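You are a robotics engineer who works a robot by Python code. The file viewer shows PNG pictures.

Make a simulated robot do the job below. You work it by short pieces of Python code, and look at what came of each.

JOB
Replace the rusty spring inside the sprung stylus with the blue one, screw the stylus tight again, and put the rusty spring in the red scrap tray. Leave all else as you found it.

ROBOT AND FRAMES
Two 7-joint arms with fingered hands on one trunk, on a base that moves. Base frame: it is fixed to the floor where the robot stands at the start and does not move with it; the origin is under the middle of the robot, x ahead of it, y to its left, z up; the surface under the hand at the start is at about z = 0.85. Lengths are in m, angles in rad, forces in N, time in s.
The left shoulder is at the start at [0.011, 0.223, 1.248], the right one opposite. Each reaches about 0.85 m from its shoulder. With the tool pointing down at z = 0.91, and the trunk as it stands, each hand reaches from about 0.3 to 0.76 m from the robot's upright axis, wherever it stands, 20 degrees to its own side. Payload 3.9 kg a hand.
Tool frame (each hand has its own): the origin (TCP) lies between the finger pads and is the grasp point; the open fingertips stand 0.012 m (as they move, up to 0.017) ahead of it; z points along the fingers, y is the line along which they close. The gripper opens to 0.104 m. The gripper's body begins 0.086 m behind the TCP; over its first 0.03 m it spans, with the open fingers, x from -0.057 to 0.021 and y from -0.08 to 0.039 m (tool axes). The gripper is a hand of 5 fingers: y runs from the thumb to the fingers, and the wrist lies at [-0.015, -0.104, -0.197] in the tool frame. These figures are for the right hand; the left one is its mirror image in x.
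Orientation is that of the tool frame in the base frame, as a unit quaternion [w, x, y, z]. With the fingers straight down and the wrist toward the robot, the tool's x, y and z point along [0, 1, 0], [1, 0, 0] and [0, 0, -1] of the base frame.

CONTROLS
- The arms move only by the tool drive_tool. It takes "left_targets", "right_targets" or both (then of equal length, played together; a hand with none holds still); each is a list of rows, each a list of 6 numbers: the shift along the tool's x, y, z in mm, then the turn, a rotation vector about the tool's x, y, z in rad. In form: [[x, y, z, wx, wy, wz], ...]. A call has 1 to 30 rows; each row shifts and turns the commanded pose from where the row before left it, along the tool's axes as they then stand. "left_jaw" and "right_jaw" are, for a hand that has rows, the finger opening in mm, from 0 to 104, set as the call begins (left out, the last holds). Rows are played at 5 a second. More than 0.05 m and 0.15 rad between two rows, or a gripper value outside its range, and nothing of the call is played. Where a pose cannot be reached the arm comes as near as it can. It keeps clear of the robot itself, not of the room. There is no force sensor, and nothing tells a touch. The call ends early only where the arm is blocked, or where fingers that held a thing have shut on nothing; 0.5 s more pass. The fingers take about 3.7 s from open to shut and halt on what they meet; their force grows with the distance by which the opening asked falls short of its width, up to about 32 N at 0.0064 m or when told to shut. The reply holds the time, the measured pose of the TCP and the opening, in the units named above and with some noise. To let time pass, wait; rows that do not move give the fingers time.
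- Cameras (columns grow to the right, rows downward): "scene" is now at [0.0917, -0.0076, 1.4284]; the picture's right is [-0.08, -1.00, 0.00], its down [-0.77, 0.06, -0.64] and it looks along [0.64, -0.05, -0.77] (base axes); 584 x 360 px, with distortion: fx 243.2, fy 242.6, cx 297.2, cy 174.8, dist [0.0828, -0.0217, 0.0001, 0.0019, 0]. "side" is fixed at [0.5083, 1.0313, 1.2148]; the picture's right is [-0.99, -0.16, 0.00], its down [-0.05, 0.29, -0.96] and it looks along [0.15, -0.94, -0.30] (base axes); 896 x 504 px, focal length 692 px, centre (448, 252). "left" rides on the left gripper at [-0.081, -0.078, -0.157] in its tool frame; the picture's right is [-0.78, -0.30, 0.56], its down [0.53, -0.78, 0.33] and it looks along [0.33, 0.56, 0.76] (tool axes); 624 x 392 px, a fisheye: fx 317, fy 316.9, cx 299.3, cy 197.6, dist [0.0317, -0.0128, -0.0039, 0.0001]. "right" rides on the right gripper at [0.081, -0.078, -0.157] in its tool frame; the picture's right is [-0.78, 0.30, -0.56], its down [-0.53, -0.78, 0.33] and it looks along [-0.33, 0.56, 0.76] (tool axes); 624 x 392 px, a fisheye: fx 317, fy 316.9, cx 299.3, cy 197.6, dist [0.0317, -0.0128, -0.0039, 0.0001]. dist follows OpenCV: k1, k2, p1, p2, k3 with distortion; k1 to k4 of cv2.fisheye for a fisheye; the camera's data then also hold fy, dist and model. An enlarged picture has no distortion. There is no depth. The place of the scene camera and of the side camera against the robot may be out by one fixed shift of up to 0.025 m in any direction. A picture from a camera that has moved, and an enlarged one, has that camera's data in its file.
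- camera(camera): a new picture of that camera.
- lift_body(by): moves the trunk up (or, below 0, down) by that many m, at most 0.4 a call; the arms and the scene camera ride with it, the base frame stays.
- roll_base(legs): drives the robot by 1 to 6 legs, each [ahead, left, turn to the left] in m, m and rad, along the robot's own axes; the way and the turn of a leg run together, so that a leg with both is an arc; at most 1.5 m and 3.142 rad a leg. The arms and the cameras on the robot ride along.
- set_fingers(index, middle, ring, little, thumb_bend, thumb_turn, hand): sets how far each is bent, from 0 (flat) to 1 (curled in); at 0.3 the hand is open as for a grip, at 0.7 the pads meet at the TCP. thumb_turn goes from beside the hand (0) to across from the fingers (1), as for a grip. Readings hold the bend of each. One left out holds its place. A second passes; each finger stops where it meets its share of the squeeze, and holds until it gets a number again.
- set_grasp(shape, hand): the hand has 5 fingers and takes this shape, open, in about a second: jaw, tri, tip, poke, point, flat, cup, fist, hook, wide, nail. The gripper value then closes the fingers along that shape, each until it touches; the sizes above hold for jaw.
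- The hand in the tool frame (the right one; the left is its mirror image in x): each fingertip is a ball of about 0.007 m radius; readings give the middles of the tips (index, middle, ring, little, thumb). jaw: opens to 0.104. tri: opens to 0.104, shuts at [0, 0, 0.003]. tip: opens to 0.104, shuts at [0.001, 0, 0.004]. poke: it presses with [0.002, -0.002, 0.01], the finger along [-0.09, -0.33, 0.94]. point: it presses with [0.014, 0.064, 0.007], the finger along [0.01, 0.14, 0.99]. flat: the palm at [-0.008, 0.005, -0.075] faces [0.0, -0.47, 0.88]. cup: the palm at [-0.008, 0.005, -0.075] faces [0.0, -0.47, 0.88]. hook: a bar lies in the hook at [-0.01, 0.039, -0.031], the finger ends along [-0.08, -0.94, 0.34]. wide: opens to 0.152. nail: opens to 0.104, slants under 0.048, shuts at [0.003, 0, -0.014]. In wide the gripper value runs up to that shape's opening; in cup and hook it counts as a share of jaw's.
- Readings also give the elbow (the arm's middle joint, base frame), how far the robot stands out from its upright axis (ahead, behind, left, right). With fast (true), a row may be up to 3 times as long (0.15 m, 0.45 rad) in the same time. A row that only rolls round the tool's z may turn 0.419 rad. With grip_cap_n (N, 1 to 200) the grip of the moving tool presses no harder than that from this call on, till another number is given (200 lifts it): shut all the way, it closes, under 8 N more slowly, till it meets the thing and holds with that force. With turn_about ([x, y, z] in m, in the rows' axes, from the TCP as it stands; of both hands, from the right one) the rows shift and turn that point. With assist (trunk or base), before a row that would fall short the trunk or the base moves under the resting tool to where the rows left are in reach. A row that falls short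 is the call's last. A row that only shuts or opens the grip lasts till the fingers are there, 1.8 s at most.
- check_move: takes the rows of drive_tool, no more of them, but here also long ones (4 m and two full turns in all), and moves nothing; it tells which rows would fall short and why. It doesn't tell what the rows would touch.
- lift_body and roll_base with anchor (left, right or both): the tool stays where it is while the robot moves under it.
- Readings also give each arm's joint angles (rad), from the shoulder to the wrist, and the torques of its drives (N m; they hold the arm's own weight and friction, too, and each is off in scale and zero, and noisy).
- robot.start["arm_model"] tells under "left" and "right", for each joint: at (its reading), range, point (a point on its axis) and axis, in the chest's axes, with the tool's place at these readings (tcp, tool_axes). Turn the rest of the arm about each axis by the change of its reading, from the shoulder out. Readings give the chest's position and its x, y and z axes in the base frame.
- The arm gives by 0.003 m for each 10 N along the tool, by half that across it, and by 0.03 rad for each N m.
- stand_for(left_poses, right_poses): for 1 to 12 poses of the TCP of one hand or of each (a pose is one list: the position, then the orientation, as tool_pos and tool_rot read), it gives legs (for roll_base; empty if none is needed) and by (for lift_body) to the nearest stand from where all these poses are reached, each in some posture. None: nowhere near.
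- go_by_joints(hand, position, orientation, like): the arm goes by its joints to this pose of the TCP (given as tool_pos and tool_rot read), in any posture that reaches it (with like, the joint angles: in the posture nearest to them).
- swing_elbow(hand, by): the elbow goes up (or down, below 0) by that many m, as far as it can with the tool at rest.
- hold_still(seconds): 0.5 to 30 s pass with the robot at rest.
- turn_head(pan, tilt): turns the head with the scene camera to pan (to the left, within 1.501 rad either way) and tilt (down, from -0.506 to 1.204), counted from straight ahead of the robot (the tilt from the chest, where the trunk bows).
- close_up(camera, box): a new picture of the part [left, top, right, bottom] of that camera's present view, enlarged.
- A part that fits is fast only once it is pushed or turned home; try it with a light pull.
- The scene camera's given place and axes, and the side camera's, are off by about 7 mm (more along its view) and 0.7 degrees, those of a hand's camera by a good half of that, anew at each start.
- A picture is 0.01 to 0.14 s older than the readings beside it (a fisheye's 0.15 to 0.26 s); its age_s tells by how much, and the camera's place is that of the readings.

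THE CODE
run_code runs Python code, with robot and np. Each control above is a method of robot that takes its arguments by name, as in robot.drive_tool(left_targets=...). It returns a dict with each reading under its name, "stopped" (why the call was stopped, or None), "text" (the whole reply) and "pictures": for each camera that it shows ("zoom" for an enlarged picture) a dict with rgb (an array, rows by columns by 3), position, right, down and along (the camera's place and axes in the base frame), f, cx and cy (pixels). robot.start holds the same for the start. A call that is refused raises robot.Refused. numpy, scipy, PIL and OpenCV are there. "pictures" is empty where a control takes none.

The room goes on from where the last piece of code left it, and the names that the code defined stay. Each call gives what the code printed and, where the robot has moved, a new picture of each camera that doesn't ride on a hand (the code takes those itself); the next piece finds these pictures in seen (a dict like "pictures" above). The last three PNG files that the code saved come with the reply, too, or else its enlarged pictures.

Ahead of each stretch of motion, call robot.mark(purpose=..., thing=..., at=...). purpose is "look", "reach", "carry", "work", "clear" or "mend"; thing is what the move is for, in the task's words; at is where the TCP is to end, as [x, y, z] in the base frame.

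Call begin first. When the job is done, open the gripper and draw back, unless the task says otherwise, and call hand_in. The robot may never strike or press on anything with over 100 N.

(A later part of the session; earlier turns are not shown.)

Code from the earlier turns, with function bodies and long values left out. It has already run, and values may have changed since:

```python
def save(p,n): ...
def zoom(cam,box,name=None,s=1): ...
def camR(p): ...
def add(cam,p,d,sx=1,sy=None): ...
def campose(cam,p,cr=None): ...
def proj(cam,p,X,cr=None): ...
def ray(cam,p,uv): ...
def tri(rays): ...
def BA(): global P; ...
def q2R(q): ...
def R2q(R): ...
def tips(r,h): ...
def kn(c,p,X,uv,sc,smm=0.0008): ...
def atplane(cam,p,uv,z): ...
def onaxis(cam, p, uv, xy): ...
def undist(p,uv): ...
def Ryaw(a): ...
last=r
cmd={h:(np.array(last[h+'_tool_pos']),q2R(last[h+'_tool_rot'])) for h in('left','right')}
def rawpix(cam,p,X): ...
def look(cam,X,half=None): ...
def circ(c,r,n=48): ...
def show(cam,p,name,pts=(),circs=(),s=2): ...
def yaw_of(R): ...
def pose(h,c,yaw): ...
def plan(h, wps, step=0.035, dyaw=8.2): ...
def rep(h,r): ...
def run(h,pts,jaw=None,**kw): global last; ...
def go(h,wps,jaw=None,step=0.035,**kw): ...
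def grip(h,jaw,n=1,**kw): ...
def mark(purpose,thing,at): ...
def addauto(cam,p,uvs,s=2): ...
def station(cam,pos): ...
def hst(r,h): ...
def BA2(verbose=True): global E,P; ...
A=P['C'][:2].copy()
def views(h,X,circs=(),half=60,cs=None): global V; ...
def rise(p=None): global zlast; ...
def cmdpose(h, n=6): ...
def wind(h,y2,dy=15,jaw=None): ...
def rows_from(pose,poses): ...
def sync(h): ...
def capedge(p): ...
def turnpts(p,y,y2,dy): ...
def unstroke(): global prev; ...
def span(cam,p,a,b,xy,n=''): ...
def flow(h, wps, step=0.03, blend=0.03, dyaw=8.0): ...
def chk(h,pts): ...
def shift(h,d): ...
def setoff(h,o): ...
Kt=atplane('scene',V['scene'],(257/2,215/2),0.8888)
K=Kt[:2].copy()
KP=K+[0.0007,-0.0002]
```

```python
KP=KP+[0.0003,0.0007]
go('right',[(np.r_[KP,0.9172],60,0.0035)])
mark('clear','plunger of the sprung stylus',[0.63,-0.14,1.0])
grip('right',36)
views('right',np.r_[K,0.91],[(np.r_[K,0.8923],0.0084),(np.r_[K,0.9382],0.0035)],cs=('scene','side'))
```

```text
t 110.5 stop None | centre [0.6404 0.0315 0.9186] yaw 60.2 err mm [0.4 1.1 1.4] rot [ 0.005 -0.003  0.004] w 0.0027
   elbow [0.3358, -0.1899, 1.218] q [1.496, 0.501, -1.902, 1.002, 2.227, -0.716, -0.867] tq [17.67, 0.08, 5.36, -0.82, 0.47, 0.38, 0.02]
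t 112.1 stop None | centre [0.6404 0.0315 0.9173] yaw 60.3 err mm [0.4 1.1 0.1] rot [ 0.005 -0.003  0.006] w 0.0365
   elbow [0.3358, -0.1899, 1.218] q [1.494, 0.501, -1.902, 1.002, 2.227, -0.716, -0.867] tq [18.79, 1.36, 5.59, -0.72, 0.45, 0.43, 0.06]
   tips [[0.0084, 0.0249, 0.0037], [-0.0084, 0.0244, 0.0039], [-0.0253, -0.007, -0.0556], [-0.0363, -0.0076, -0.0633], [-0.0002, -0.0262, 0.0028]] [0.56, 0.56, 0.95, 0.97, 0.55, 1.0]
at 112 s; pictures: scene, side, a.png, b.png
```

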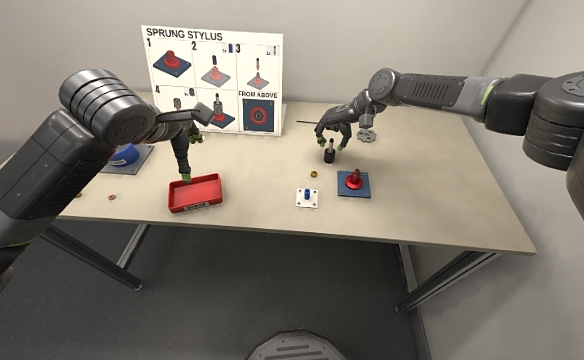

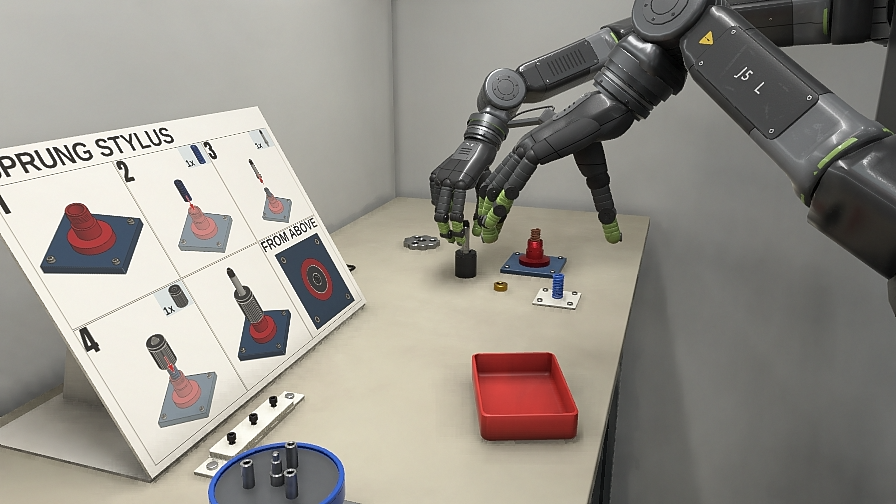

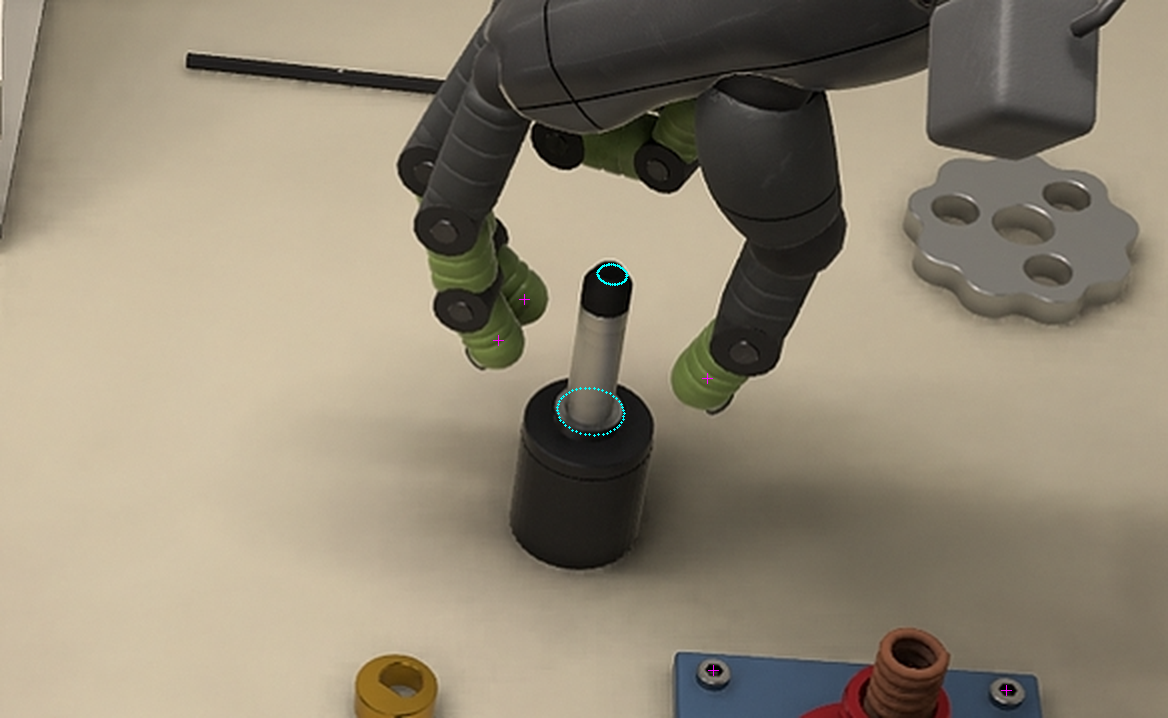

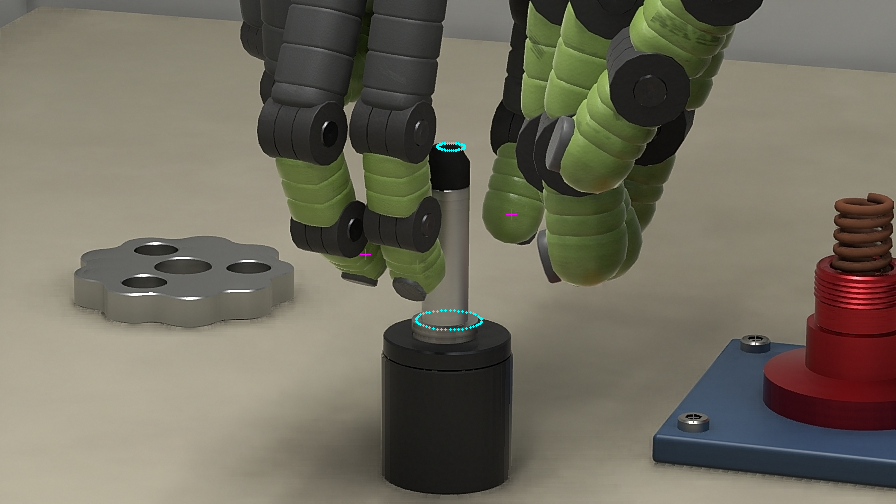

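```python
run('right',chk('right',flow('right',[(np.r_[KP,0.995],60),([0.63,-0.14,1.0],50)],blend=0.03)))
print(last['stands out'])
print(last['left_tool_pos'],cmdpose('left'),cmd['left'][0])
setoff('left',[0,0.0025,0])
mark('reach','rusty spring',np.r_[A,0.9115])
last=robot.set_grasp(shape='tri',hand='left')
pts=chk('left',flow('left',[(np.r_[A,1.0],-50),(np.r_[A,0.935],-55)],step=0.04,blend=0.045))
run('left',pts,jaw=34)
views('left',np.r_[A,0.92],[(np.r_[A,0.9135],0.0078),(np.r_[A,0.8966],0.0118)])
```

```text
t 114.7 stop None | centre [ 0.6298 -0.1391  0.9996] yaw 50.1 err mm [-0.2  0.9 -0.4] rot [0.    0.    0.002] w 0.037
   elbow [0.2769, -0.2741, 1.2594] q [1.642, 0.833, -1.881, 1.07, 2.234, -0.89, -0.883] tq [17.22, -0.2, 5.79, -0.4, 0.42, 0.49, 0.1]
[0.66, 0.325, 0.496, 0.524]
[0.5087, 0.3706, 1.022] [0.5079 0.3708 1.0231] [0.5088 0.3725 1.0215]
t 119.7 stop None | centre [ 0.534  -0.0241  0.9368] yaw -55.1 err mm [-2.1 -0.7  1.8] rot [-0.001 -0.004 -0.002] w 0.0333
   elbow [0.3415, 0.3436, 1.1338] q [1.204, -0.113, -1.368, 1.087, 0.986, -0.967, 0.237] tq [17.75, -2.16, 6.8, 2.35, 0.08, 0.67, 0.12]
at 120 s; pictures: scene, side, a.png, b.png, c.png
```

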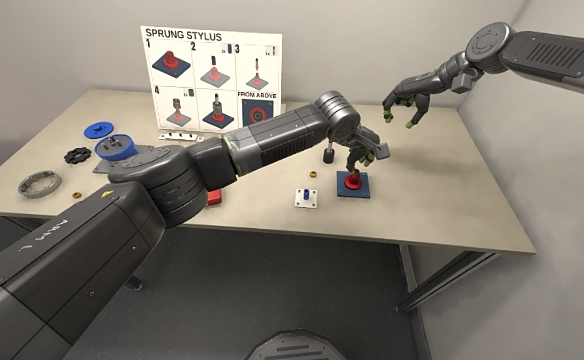

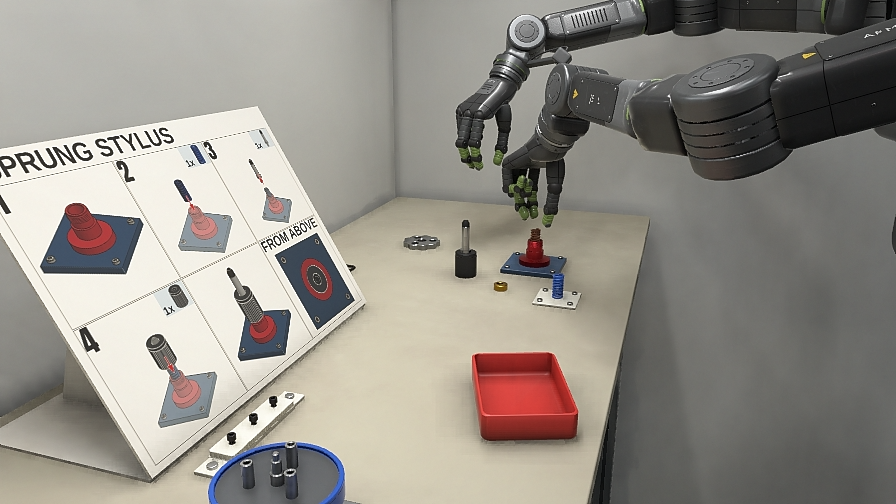

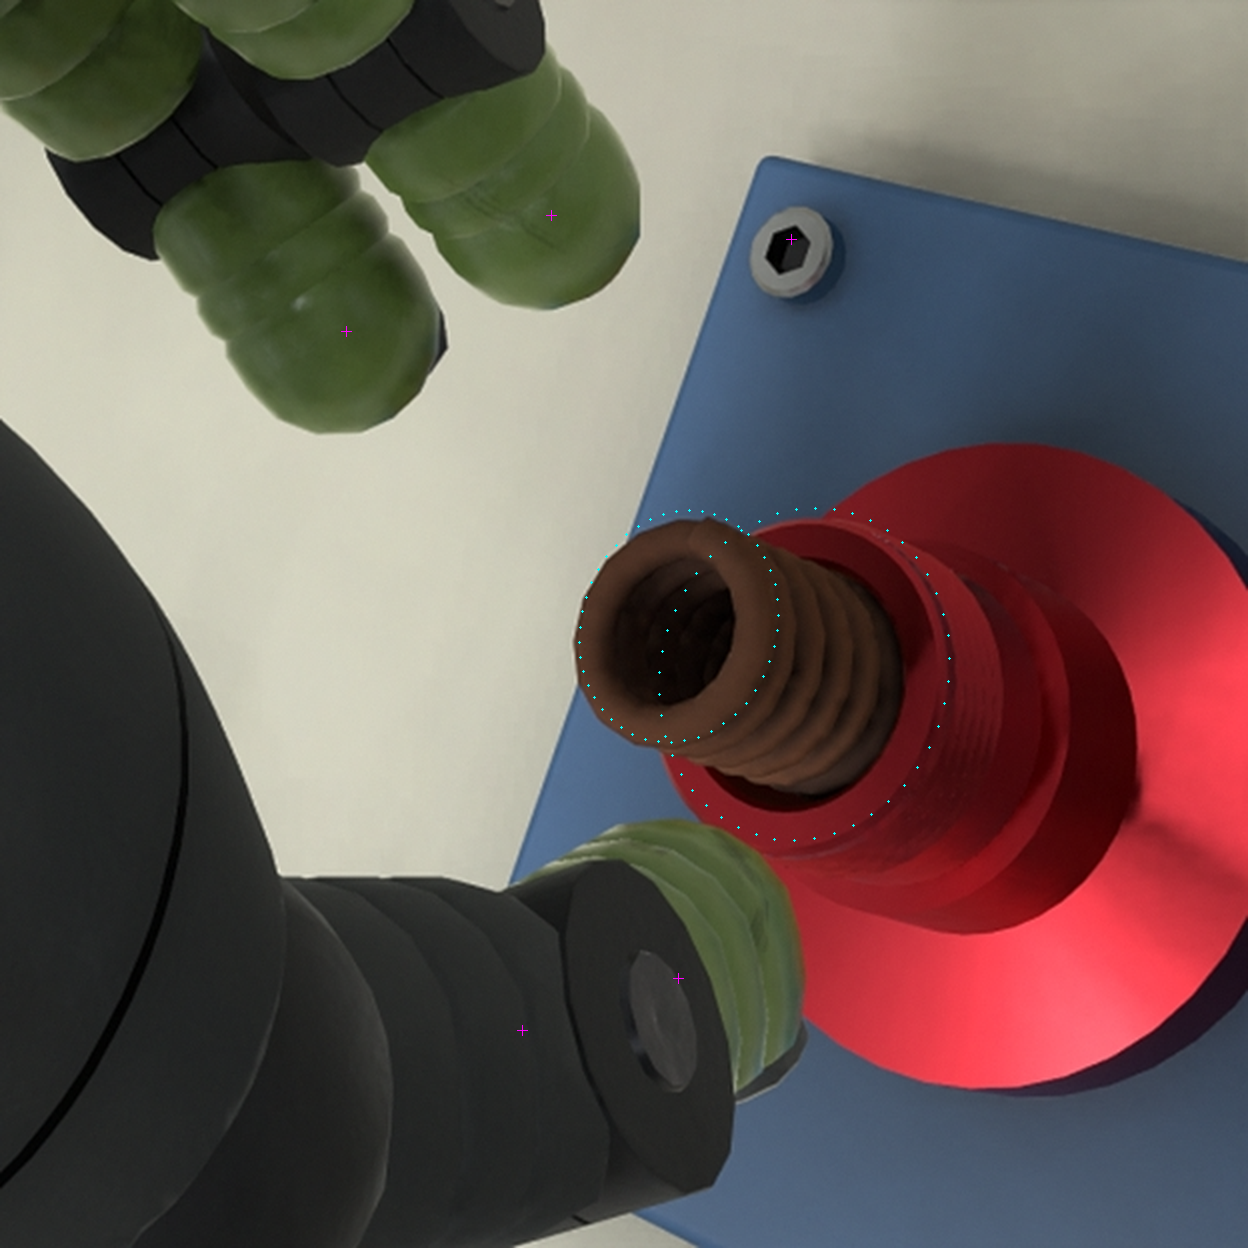

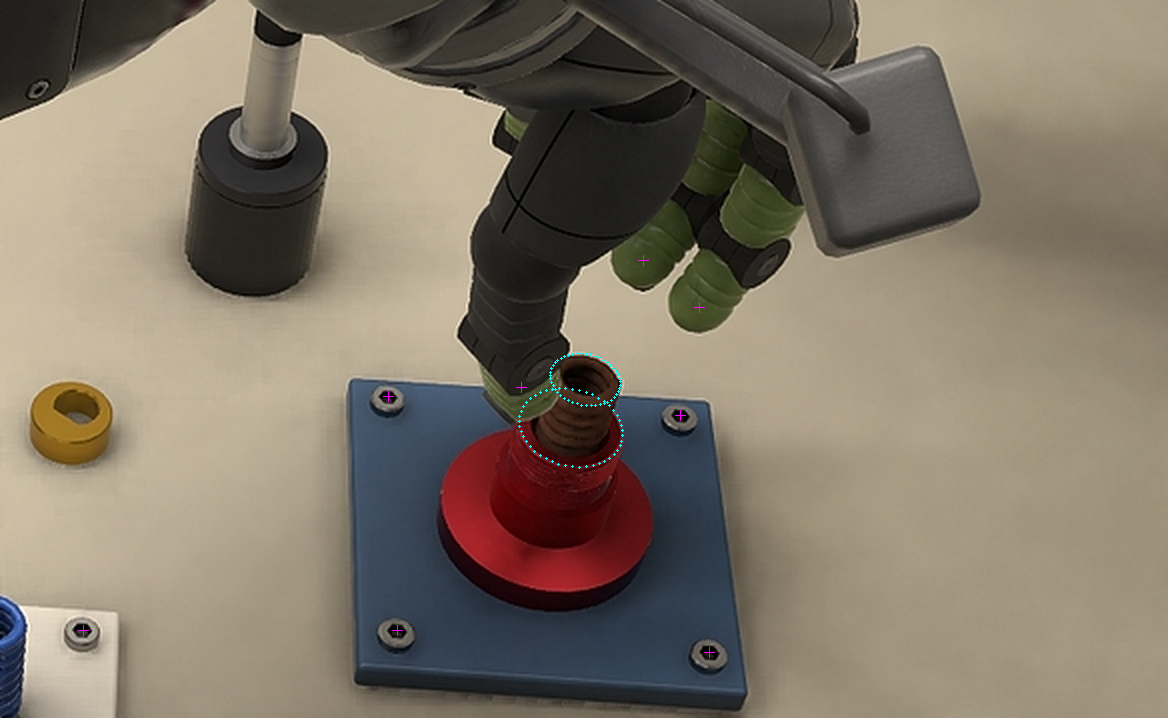

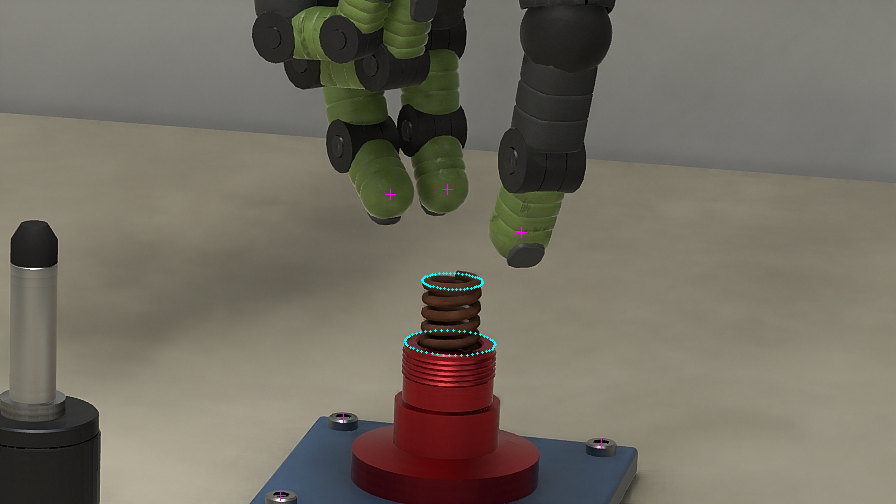

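```python
shift('left',[-0.0014,-0.0008,0.0025])
go('left',[(np.r_[A,0.9115],-55,0.007)])
r=run('left',[(np.r_[A,0.9115],-55)]*6,jaw=0,grip_cap_n=6); print(r['left_fingertips'])
views('left',np.r_[A,0.91],[(np.r_[A,0.9135],0.0078),(np.r_[A,0.8966],0.0118)])
```

```text
t 120.9 stop None | centre [ 0.5357 -0.0246  0.9107] yaw -54.8 err mm [-0.4 -1.3 -0.8] rot [ 0.001 -0.004  0.003] w 0.0333
   elbow [0.3453, 0.3411, 1.1398] q [1.237, -0.117, -1.511, 1.035, 1.07, -0.85, 0.264] tq [17.32, -2.76, 6.89, 1.58, 0.03, 0.78, 0.1]
t 123.3 stop None | centre [ 0.5355 -0.0249  0.9106] yaw -54.8 err mm [-0.6 -1.6 -0.9] rot [-0.001 -0.003  0.003] w 0.0078
   elbow [0.3453, 0.3411, 1.1398] q [1.237, -0.117, -1.511, 1.037, 1.07, -0.85, 0.264] tq [17.87, -2.22, 6.83, 1.47, -0.03, 0.59, 0.11]
[[-0.0097, 0.0086, 0.0041], [0.0089, 0.0108, 0.0039], [0.0256, -0.0062, -0.0643], [0.0367, -0.0063, -0.0693], [0.0004, -0.0135, 0.0032]]
at 123 s; pictures: scene, side, a.png, b.png, c.png
```

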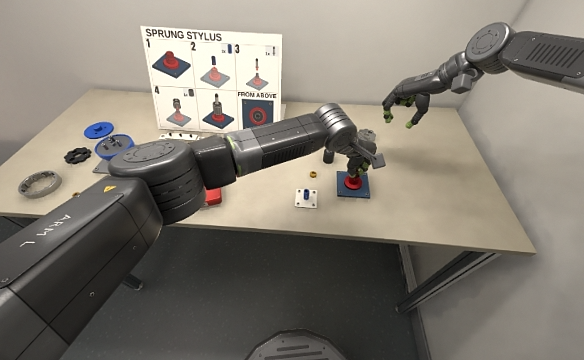

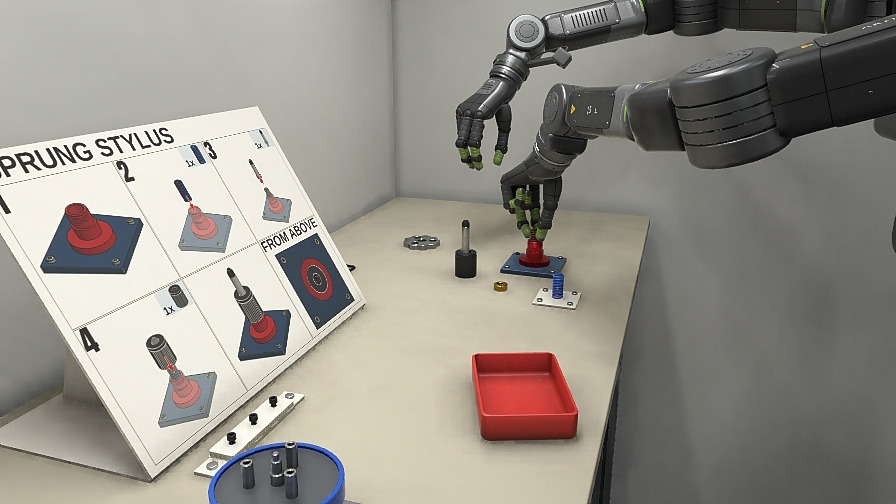

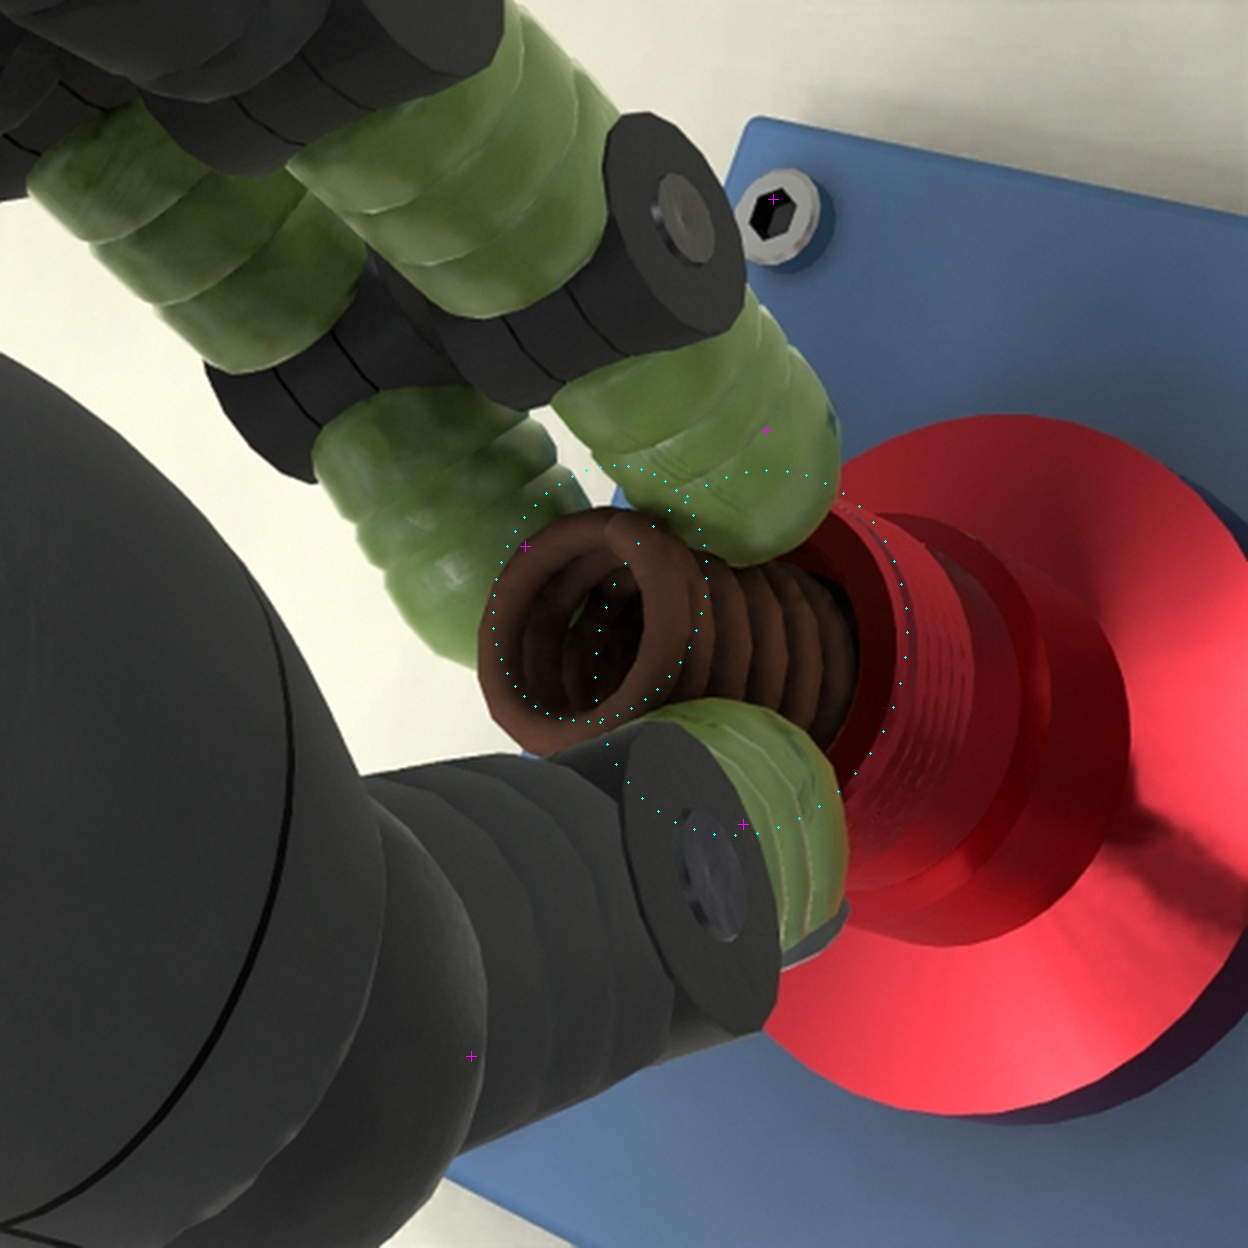

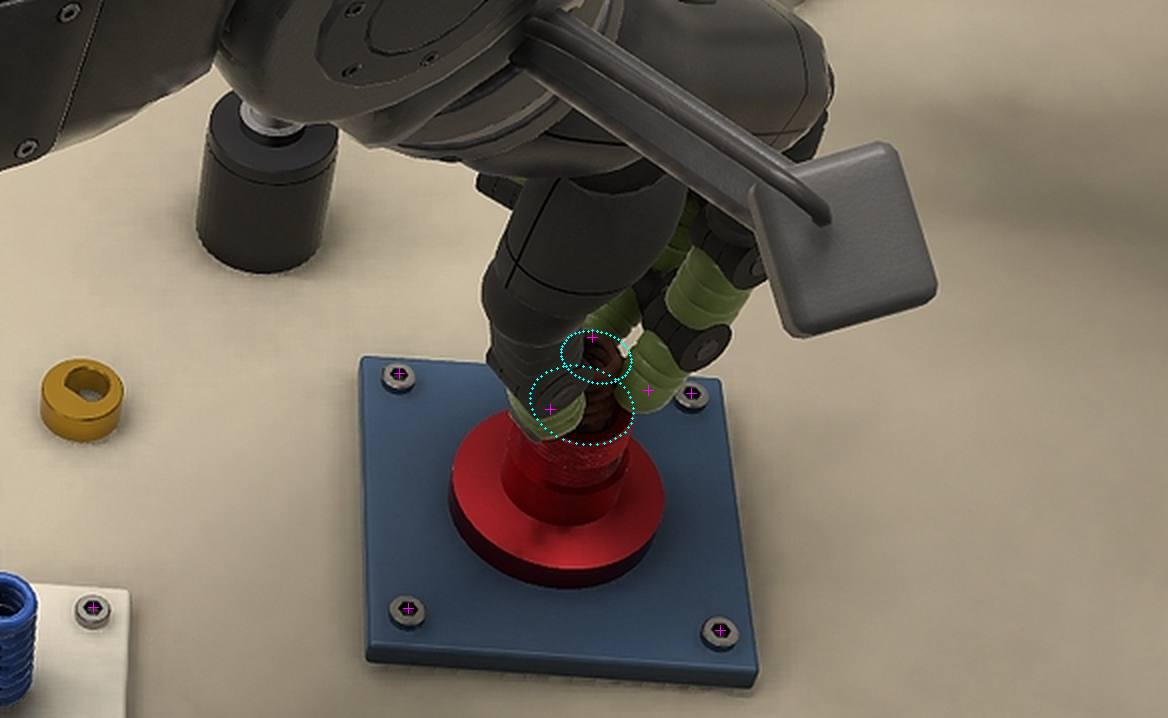

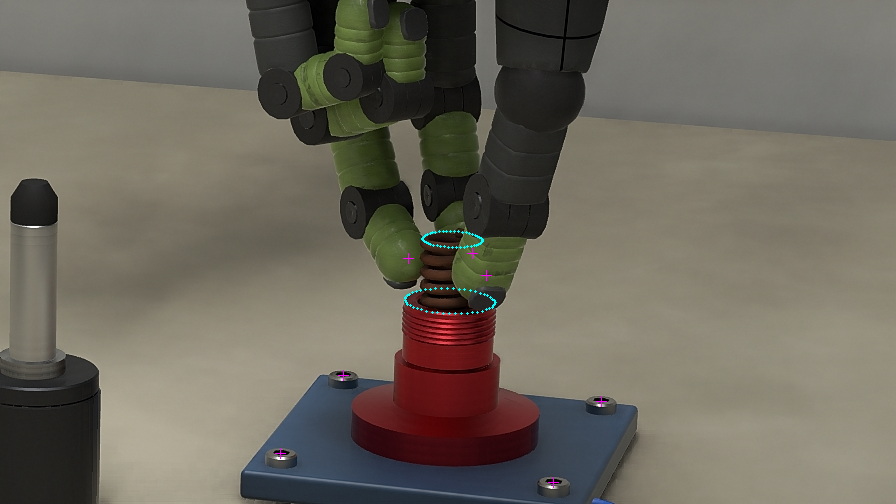

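```python
WL=np.array([0.445,0.32,0.94])
mark('carry','rusty spring',WL)
go('left',[(np.r_[A+[-0.0004,0],0.932],-55,0.004),(np.r_[A+[-0.0004,0],0.945],-55,0.007)])
views('left',np.r_[A,0.92],[(np.r_[A,0.8966],0.0087),(np.r_[A,0.8966],0.0118)])
```

```text
t 125.3 stop None | centre [ 0.5356 -0.0242  0.9431] yaw -54.8 err mm [-0.1 -0.9 -1.9] rot [-0.001 -0.003  0.003] w 0.0078
   elbow [0.3522, 0.3461, 1.1581] q [1.285, -0.099, -1.478, 1.096, 1.084, -0.913, 0.288] tq [18.13, -2.32, 7.05, 1.66, 0.01, 0.66, 0.14]
at 125 s; pictures: scene, side, a.png, b.png, c.png
```

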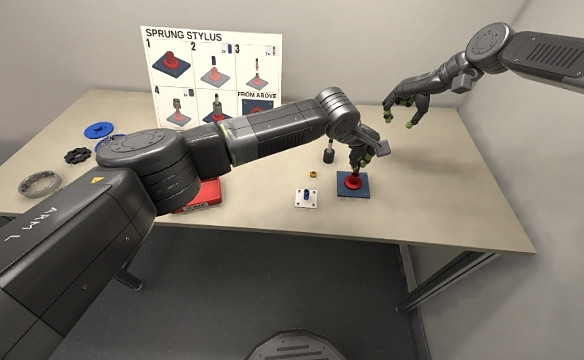

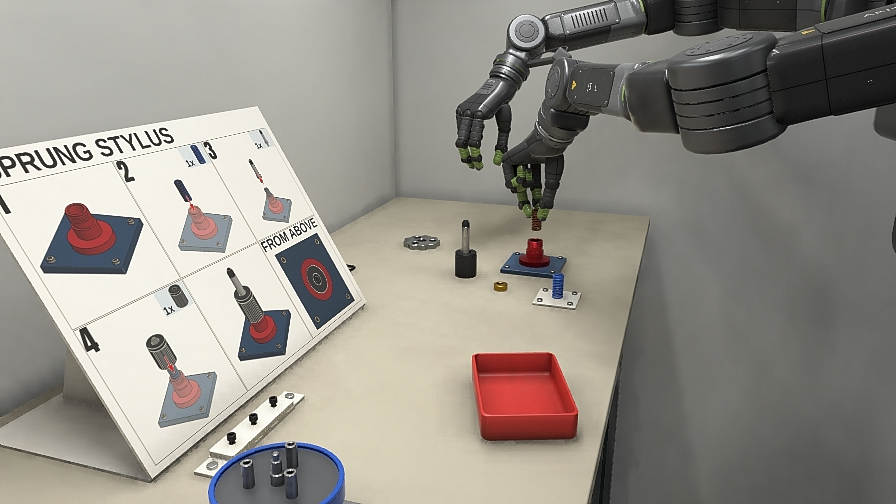

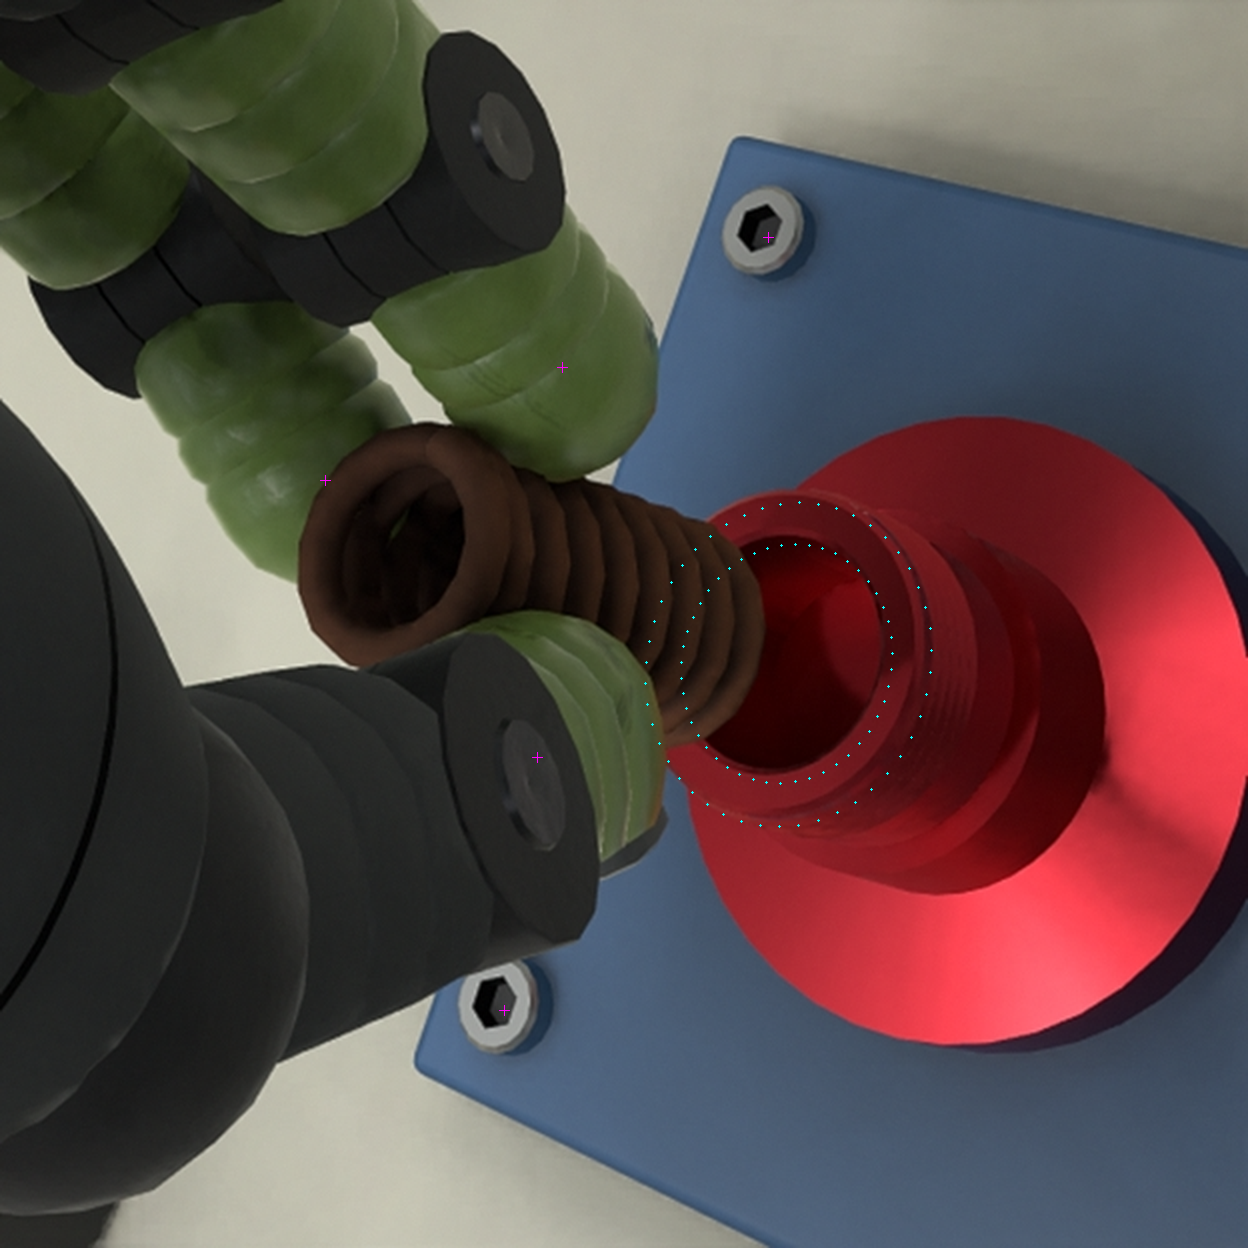

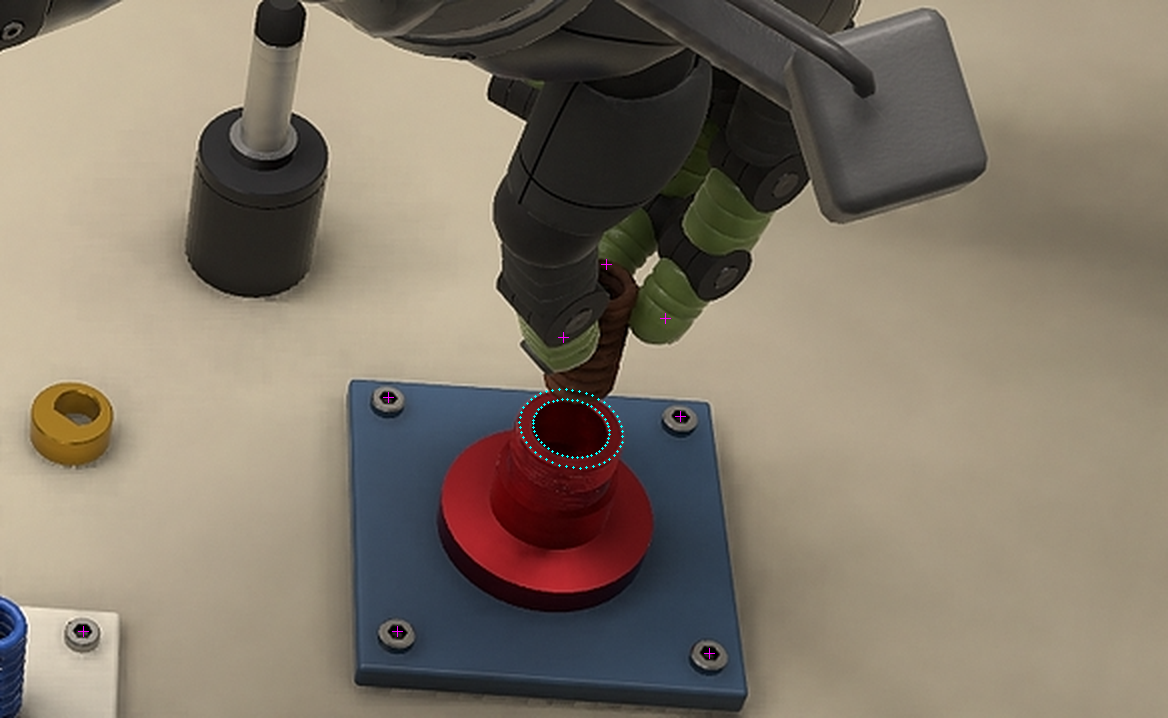

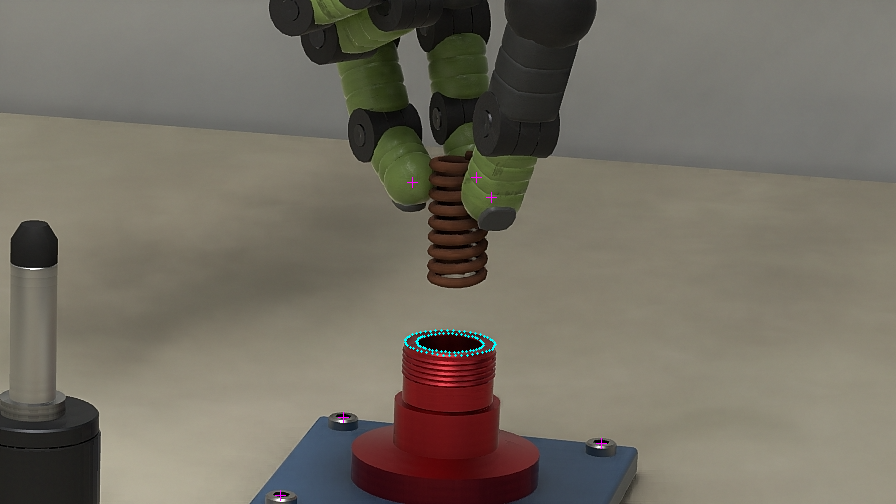

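```python
run('left',chk('left',flow('left',[([0.52,0.02,0.975],-48),(WL,0)],step=0.035,blend=0.04)))
S=np.array([0.4983,0.1145]); setoff('right',[0,0.001,0])
mark('reach','blue spring',np.r_[S,0.8857])
run('right',chk('right',flow('right',[(np.r_[S,0.985],60),(np.r_[S,0.905],60)],step=0.035,blend=0.04)),jaw=32)
views('right',np.r_[S,0.885],[(np.r_[S,0.8871],0.0078)]); print(last['right_fingertips'])
```

```text
t 129.2 stop None | centre [0.4447 0.3201 0.9379] yaw -0.2 err mm [-0.3  0.1 -2.1] rot [ 0.003  0.    -0.003] w 0.0078
   elbow [0.2537, 0.6276, 1.1465] q [1.126, 0.82, -1.471, 2.197, 0.552, -1.438, 1.407] tq [12.49, 1.79, 6.98, 1.67, -0.54, 0.04, 0.16]
t 132.3 stop None | centre [0.4979 0.1171 0.906 ] yaw 59.9 err mm [-0.4  2.6  1. ] rot [ 0.007  0.002 -0.002] w 0.0339
   elbow [0.3276, -0.2059, 1.2621] q [1.672, 0.567, -2.169, 1.716, 1.457, -0.37, 0.175] tq [15.74, 0.62, 6.06, -0.21, -0.05, 0.76, 0.08]
[[0.0096, 0.023, 0.0038], [-0.0081, 0.0243, 0.004], [-0.025, -0.0062, -0.055], [-0.0363, -0.0096, -0.0625], [-0.0001, -0.024, 0.0036]]
at 132 s; pictures: scene, side, a.png, b.png, c.png
```

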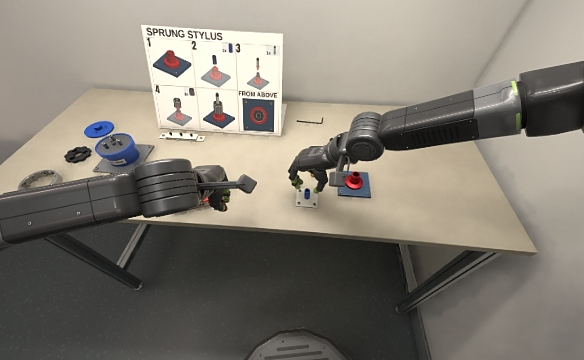

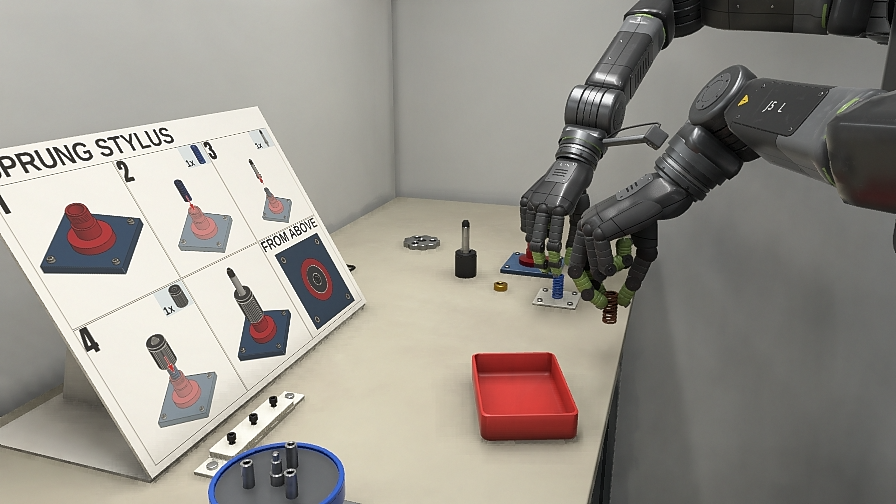

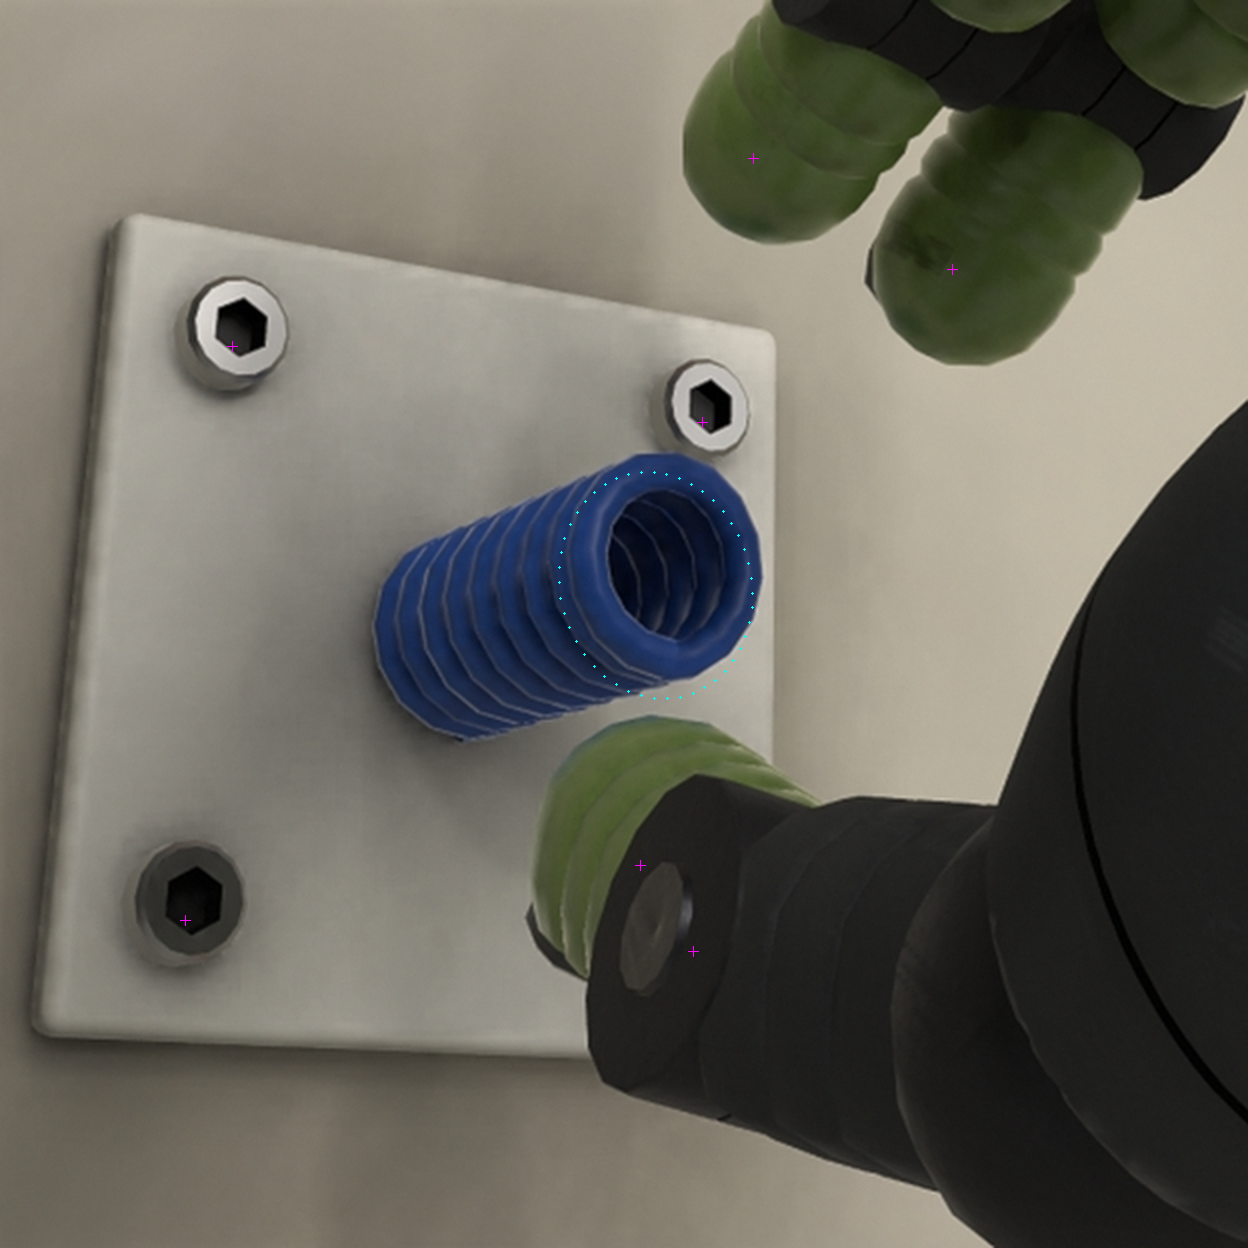

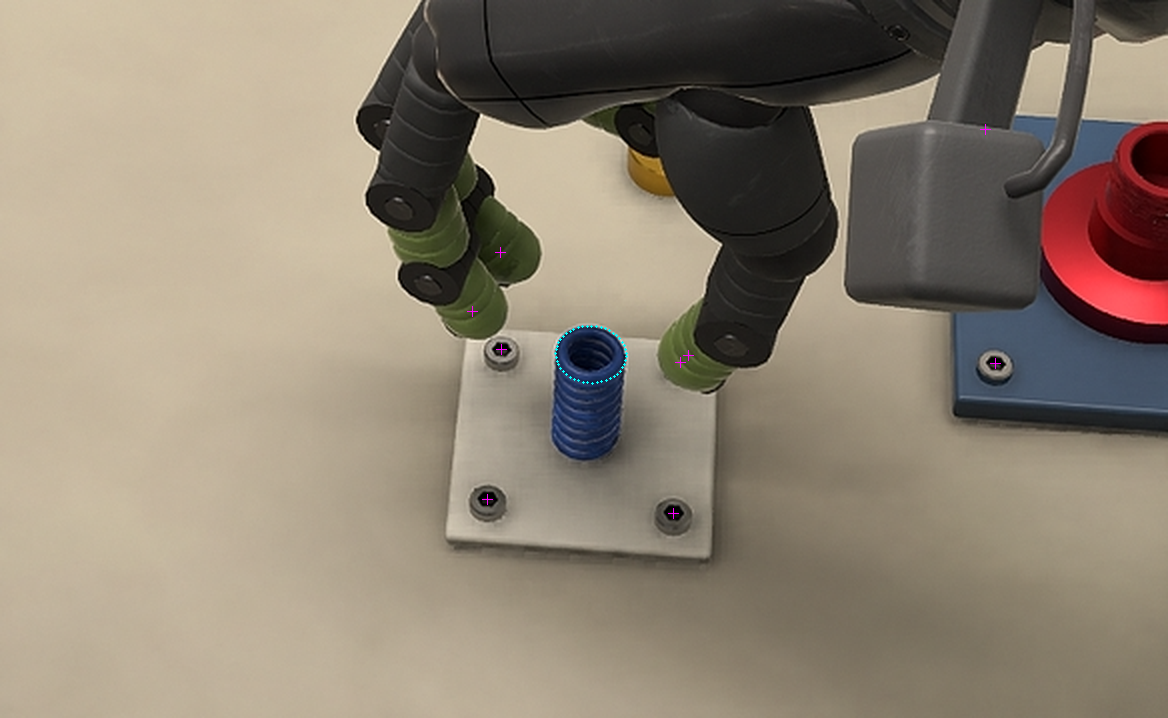

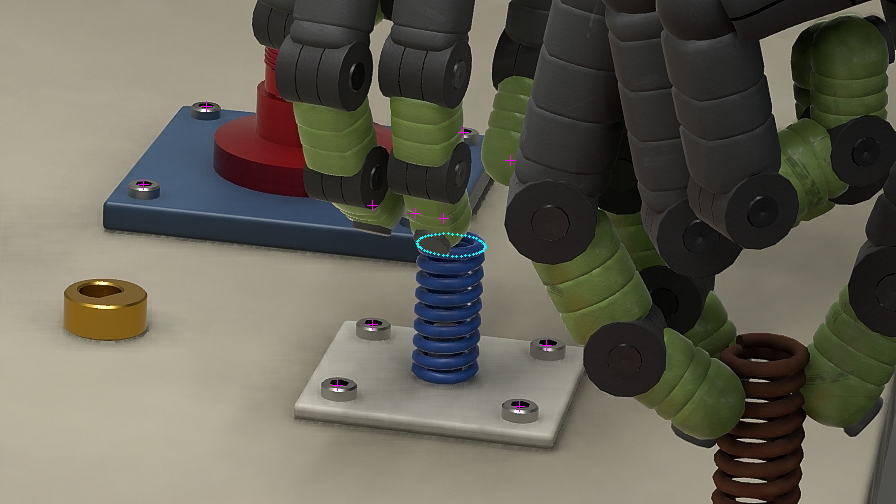

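```python
shift('right',[0,0.0016,0.001])
go('right',[(np.r_[S,0.8857],60,0.006)])
r=run('right',[(np.r_[S,0.8857],60)]*6,jaw=0,grip_cap_n=6); print(r['right_fingertips'])
views('right',np.r_[S,0.88],[(np.r_[S,0.8871],0.0078),(np.r_[S,0.8553],0.0078)])
```

```text
t 133.5 stop None | centre [0.4967 0.1143 0.8849] yaw 60.0 err mm [-1.6 -0.2 -0.8] rot [ 0.006  0.    -0.   ] w 0.0339
   elbow [0.3315, -0.2051, 1.2496] q [1.623, 0.557, -2.175, 1.684, 1.419, -0.344, 0.183] tq [15.48, 0.27, 6.02, 0.01, -0.05, 0.82, 0.11]
t 136.1 stop None | centre [0.497  0.1144 0.8852] yaw 59.9 err mm [-1.3 -0.1 -0.5] rot [ 0.009  0.002 -0.002] w 0.0072
   elbow [0.3315, -0.2051, 1.2496] q [1.623, 0.557, -2.173, 1.684, 1.417, -0.344, 0.185] tq [15.48, 0.72, 5.6, 0.13, 0.08, 0.49, 0.08]
[[0.0096, 0.0062, 0.0038], [-0.0092, 0.0094, 0.0042], [-0.0245, -0.006, -0.0644], [-0.0353, -0.0065, -0.0688], [0.0, -0.0149, 0.003]]
at 136 s; pictures: scene, side, a.png, b.png, c.png
```

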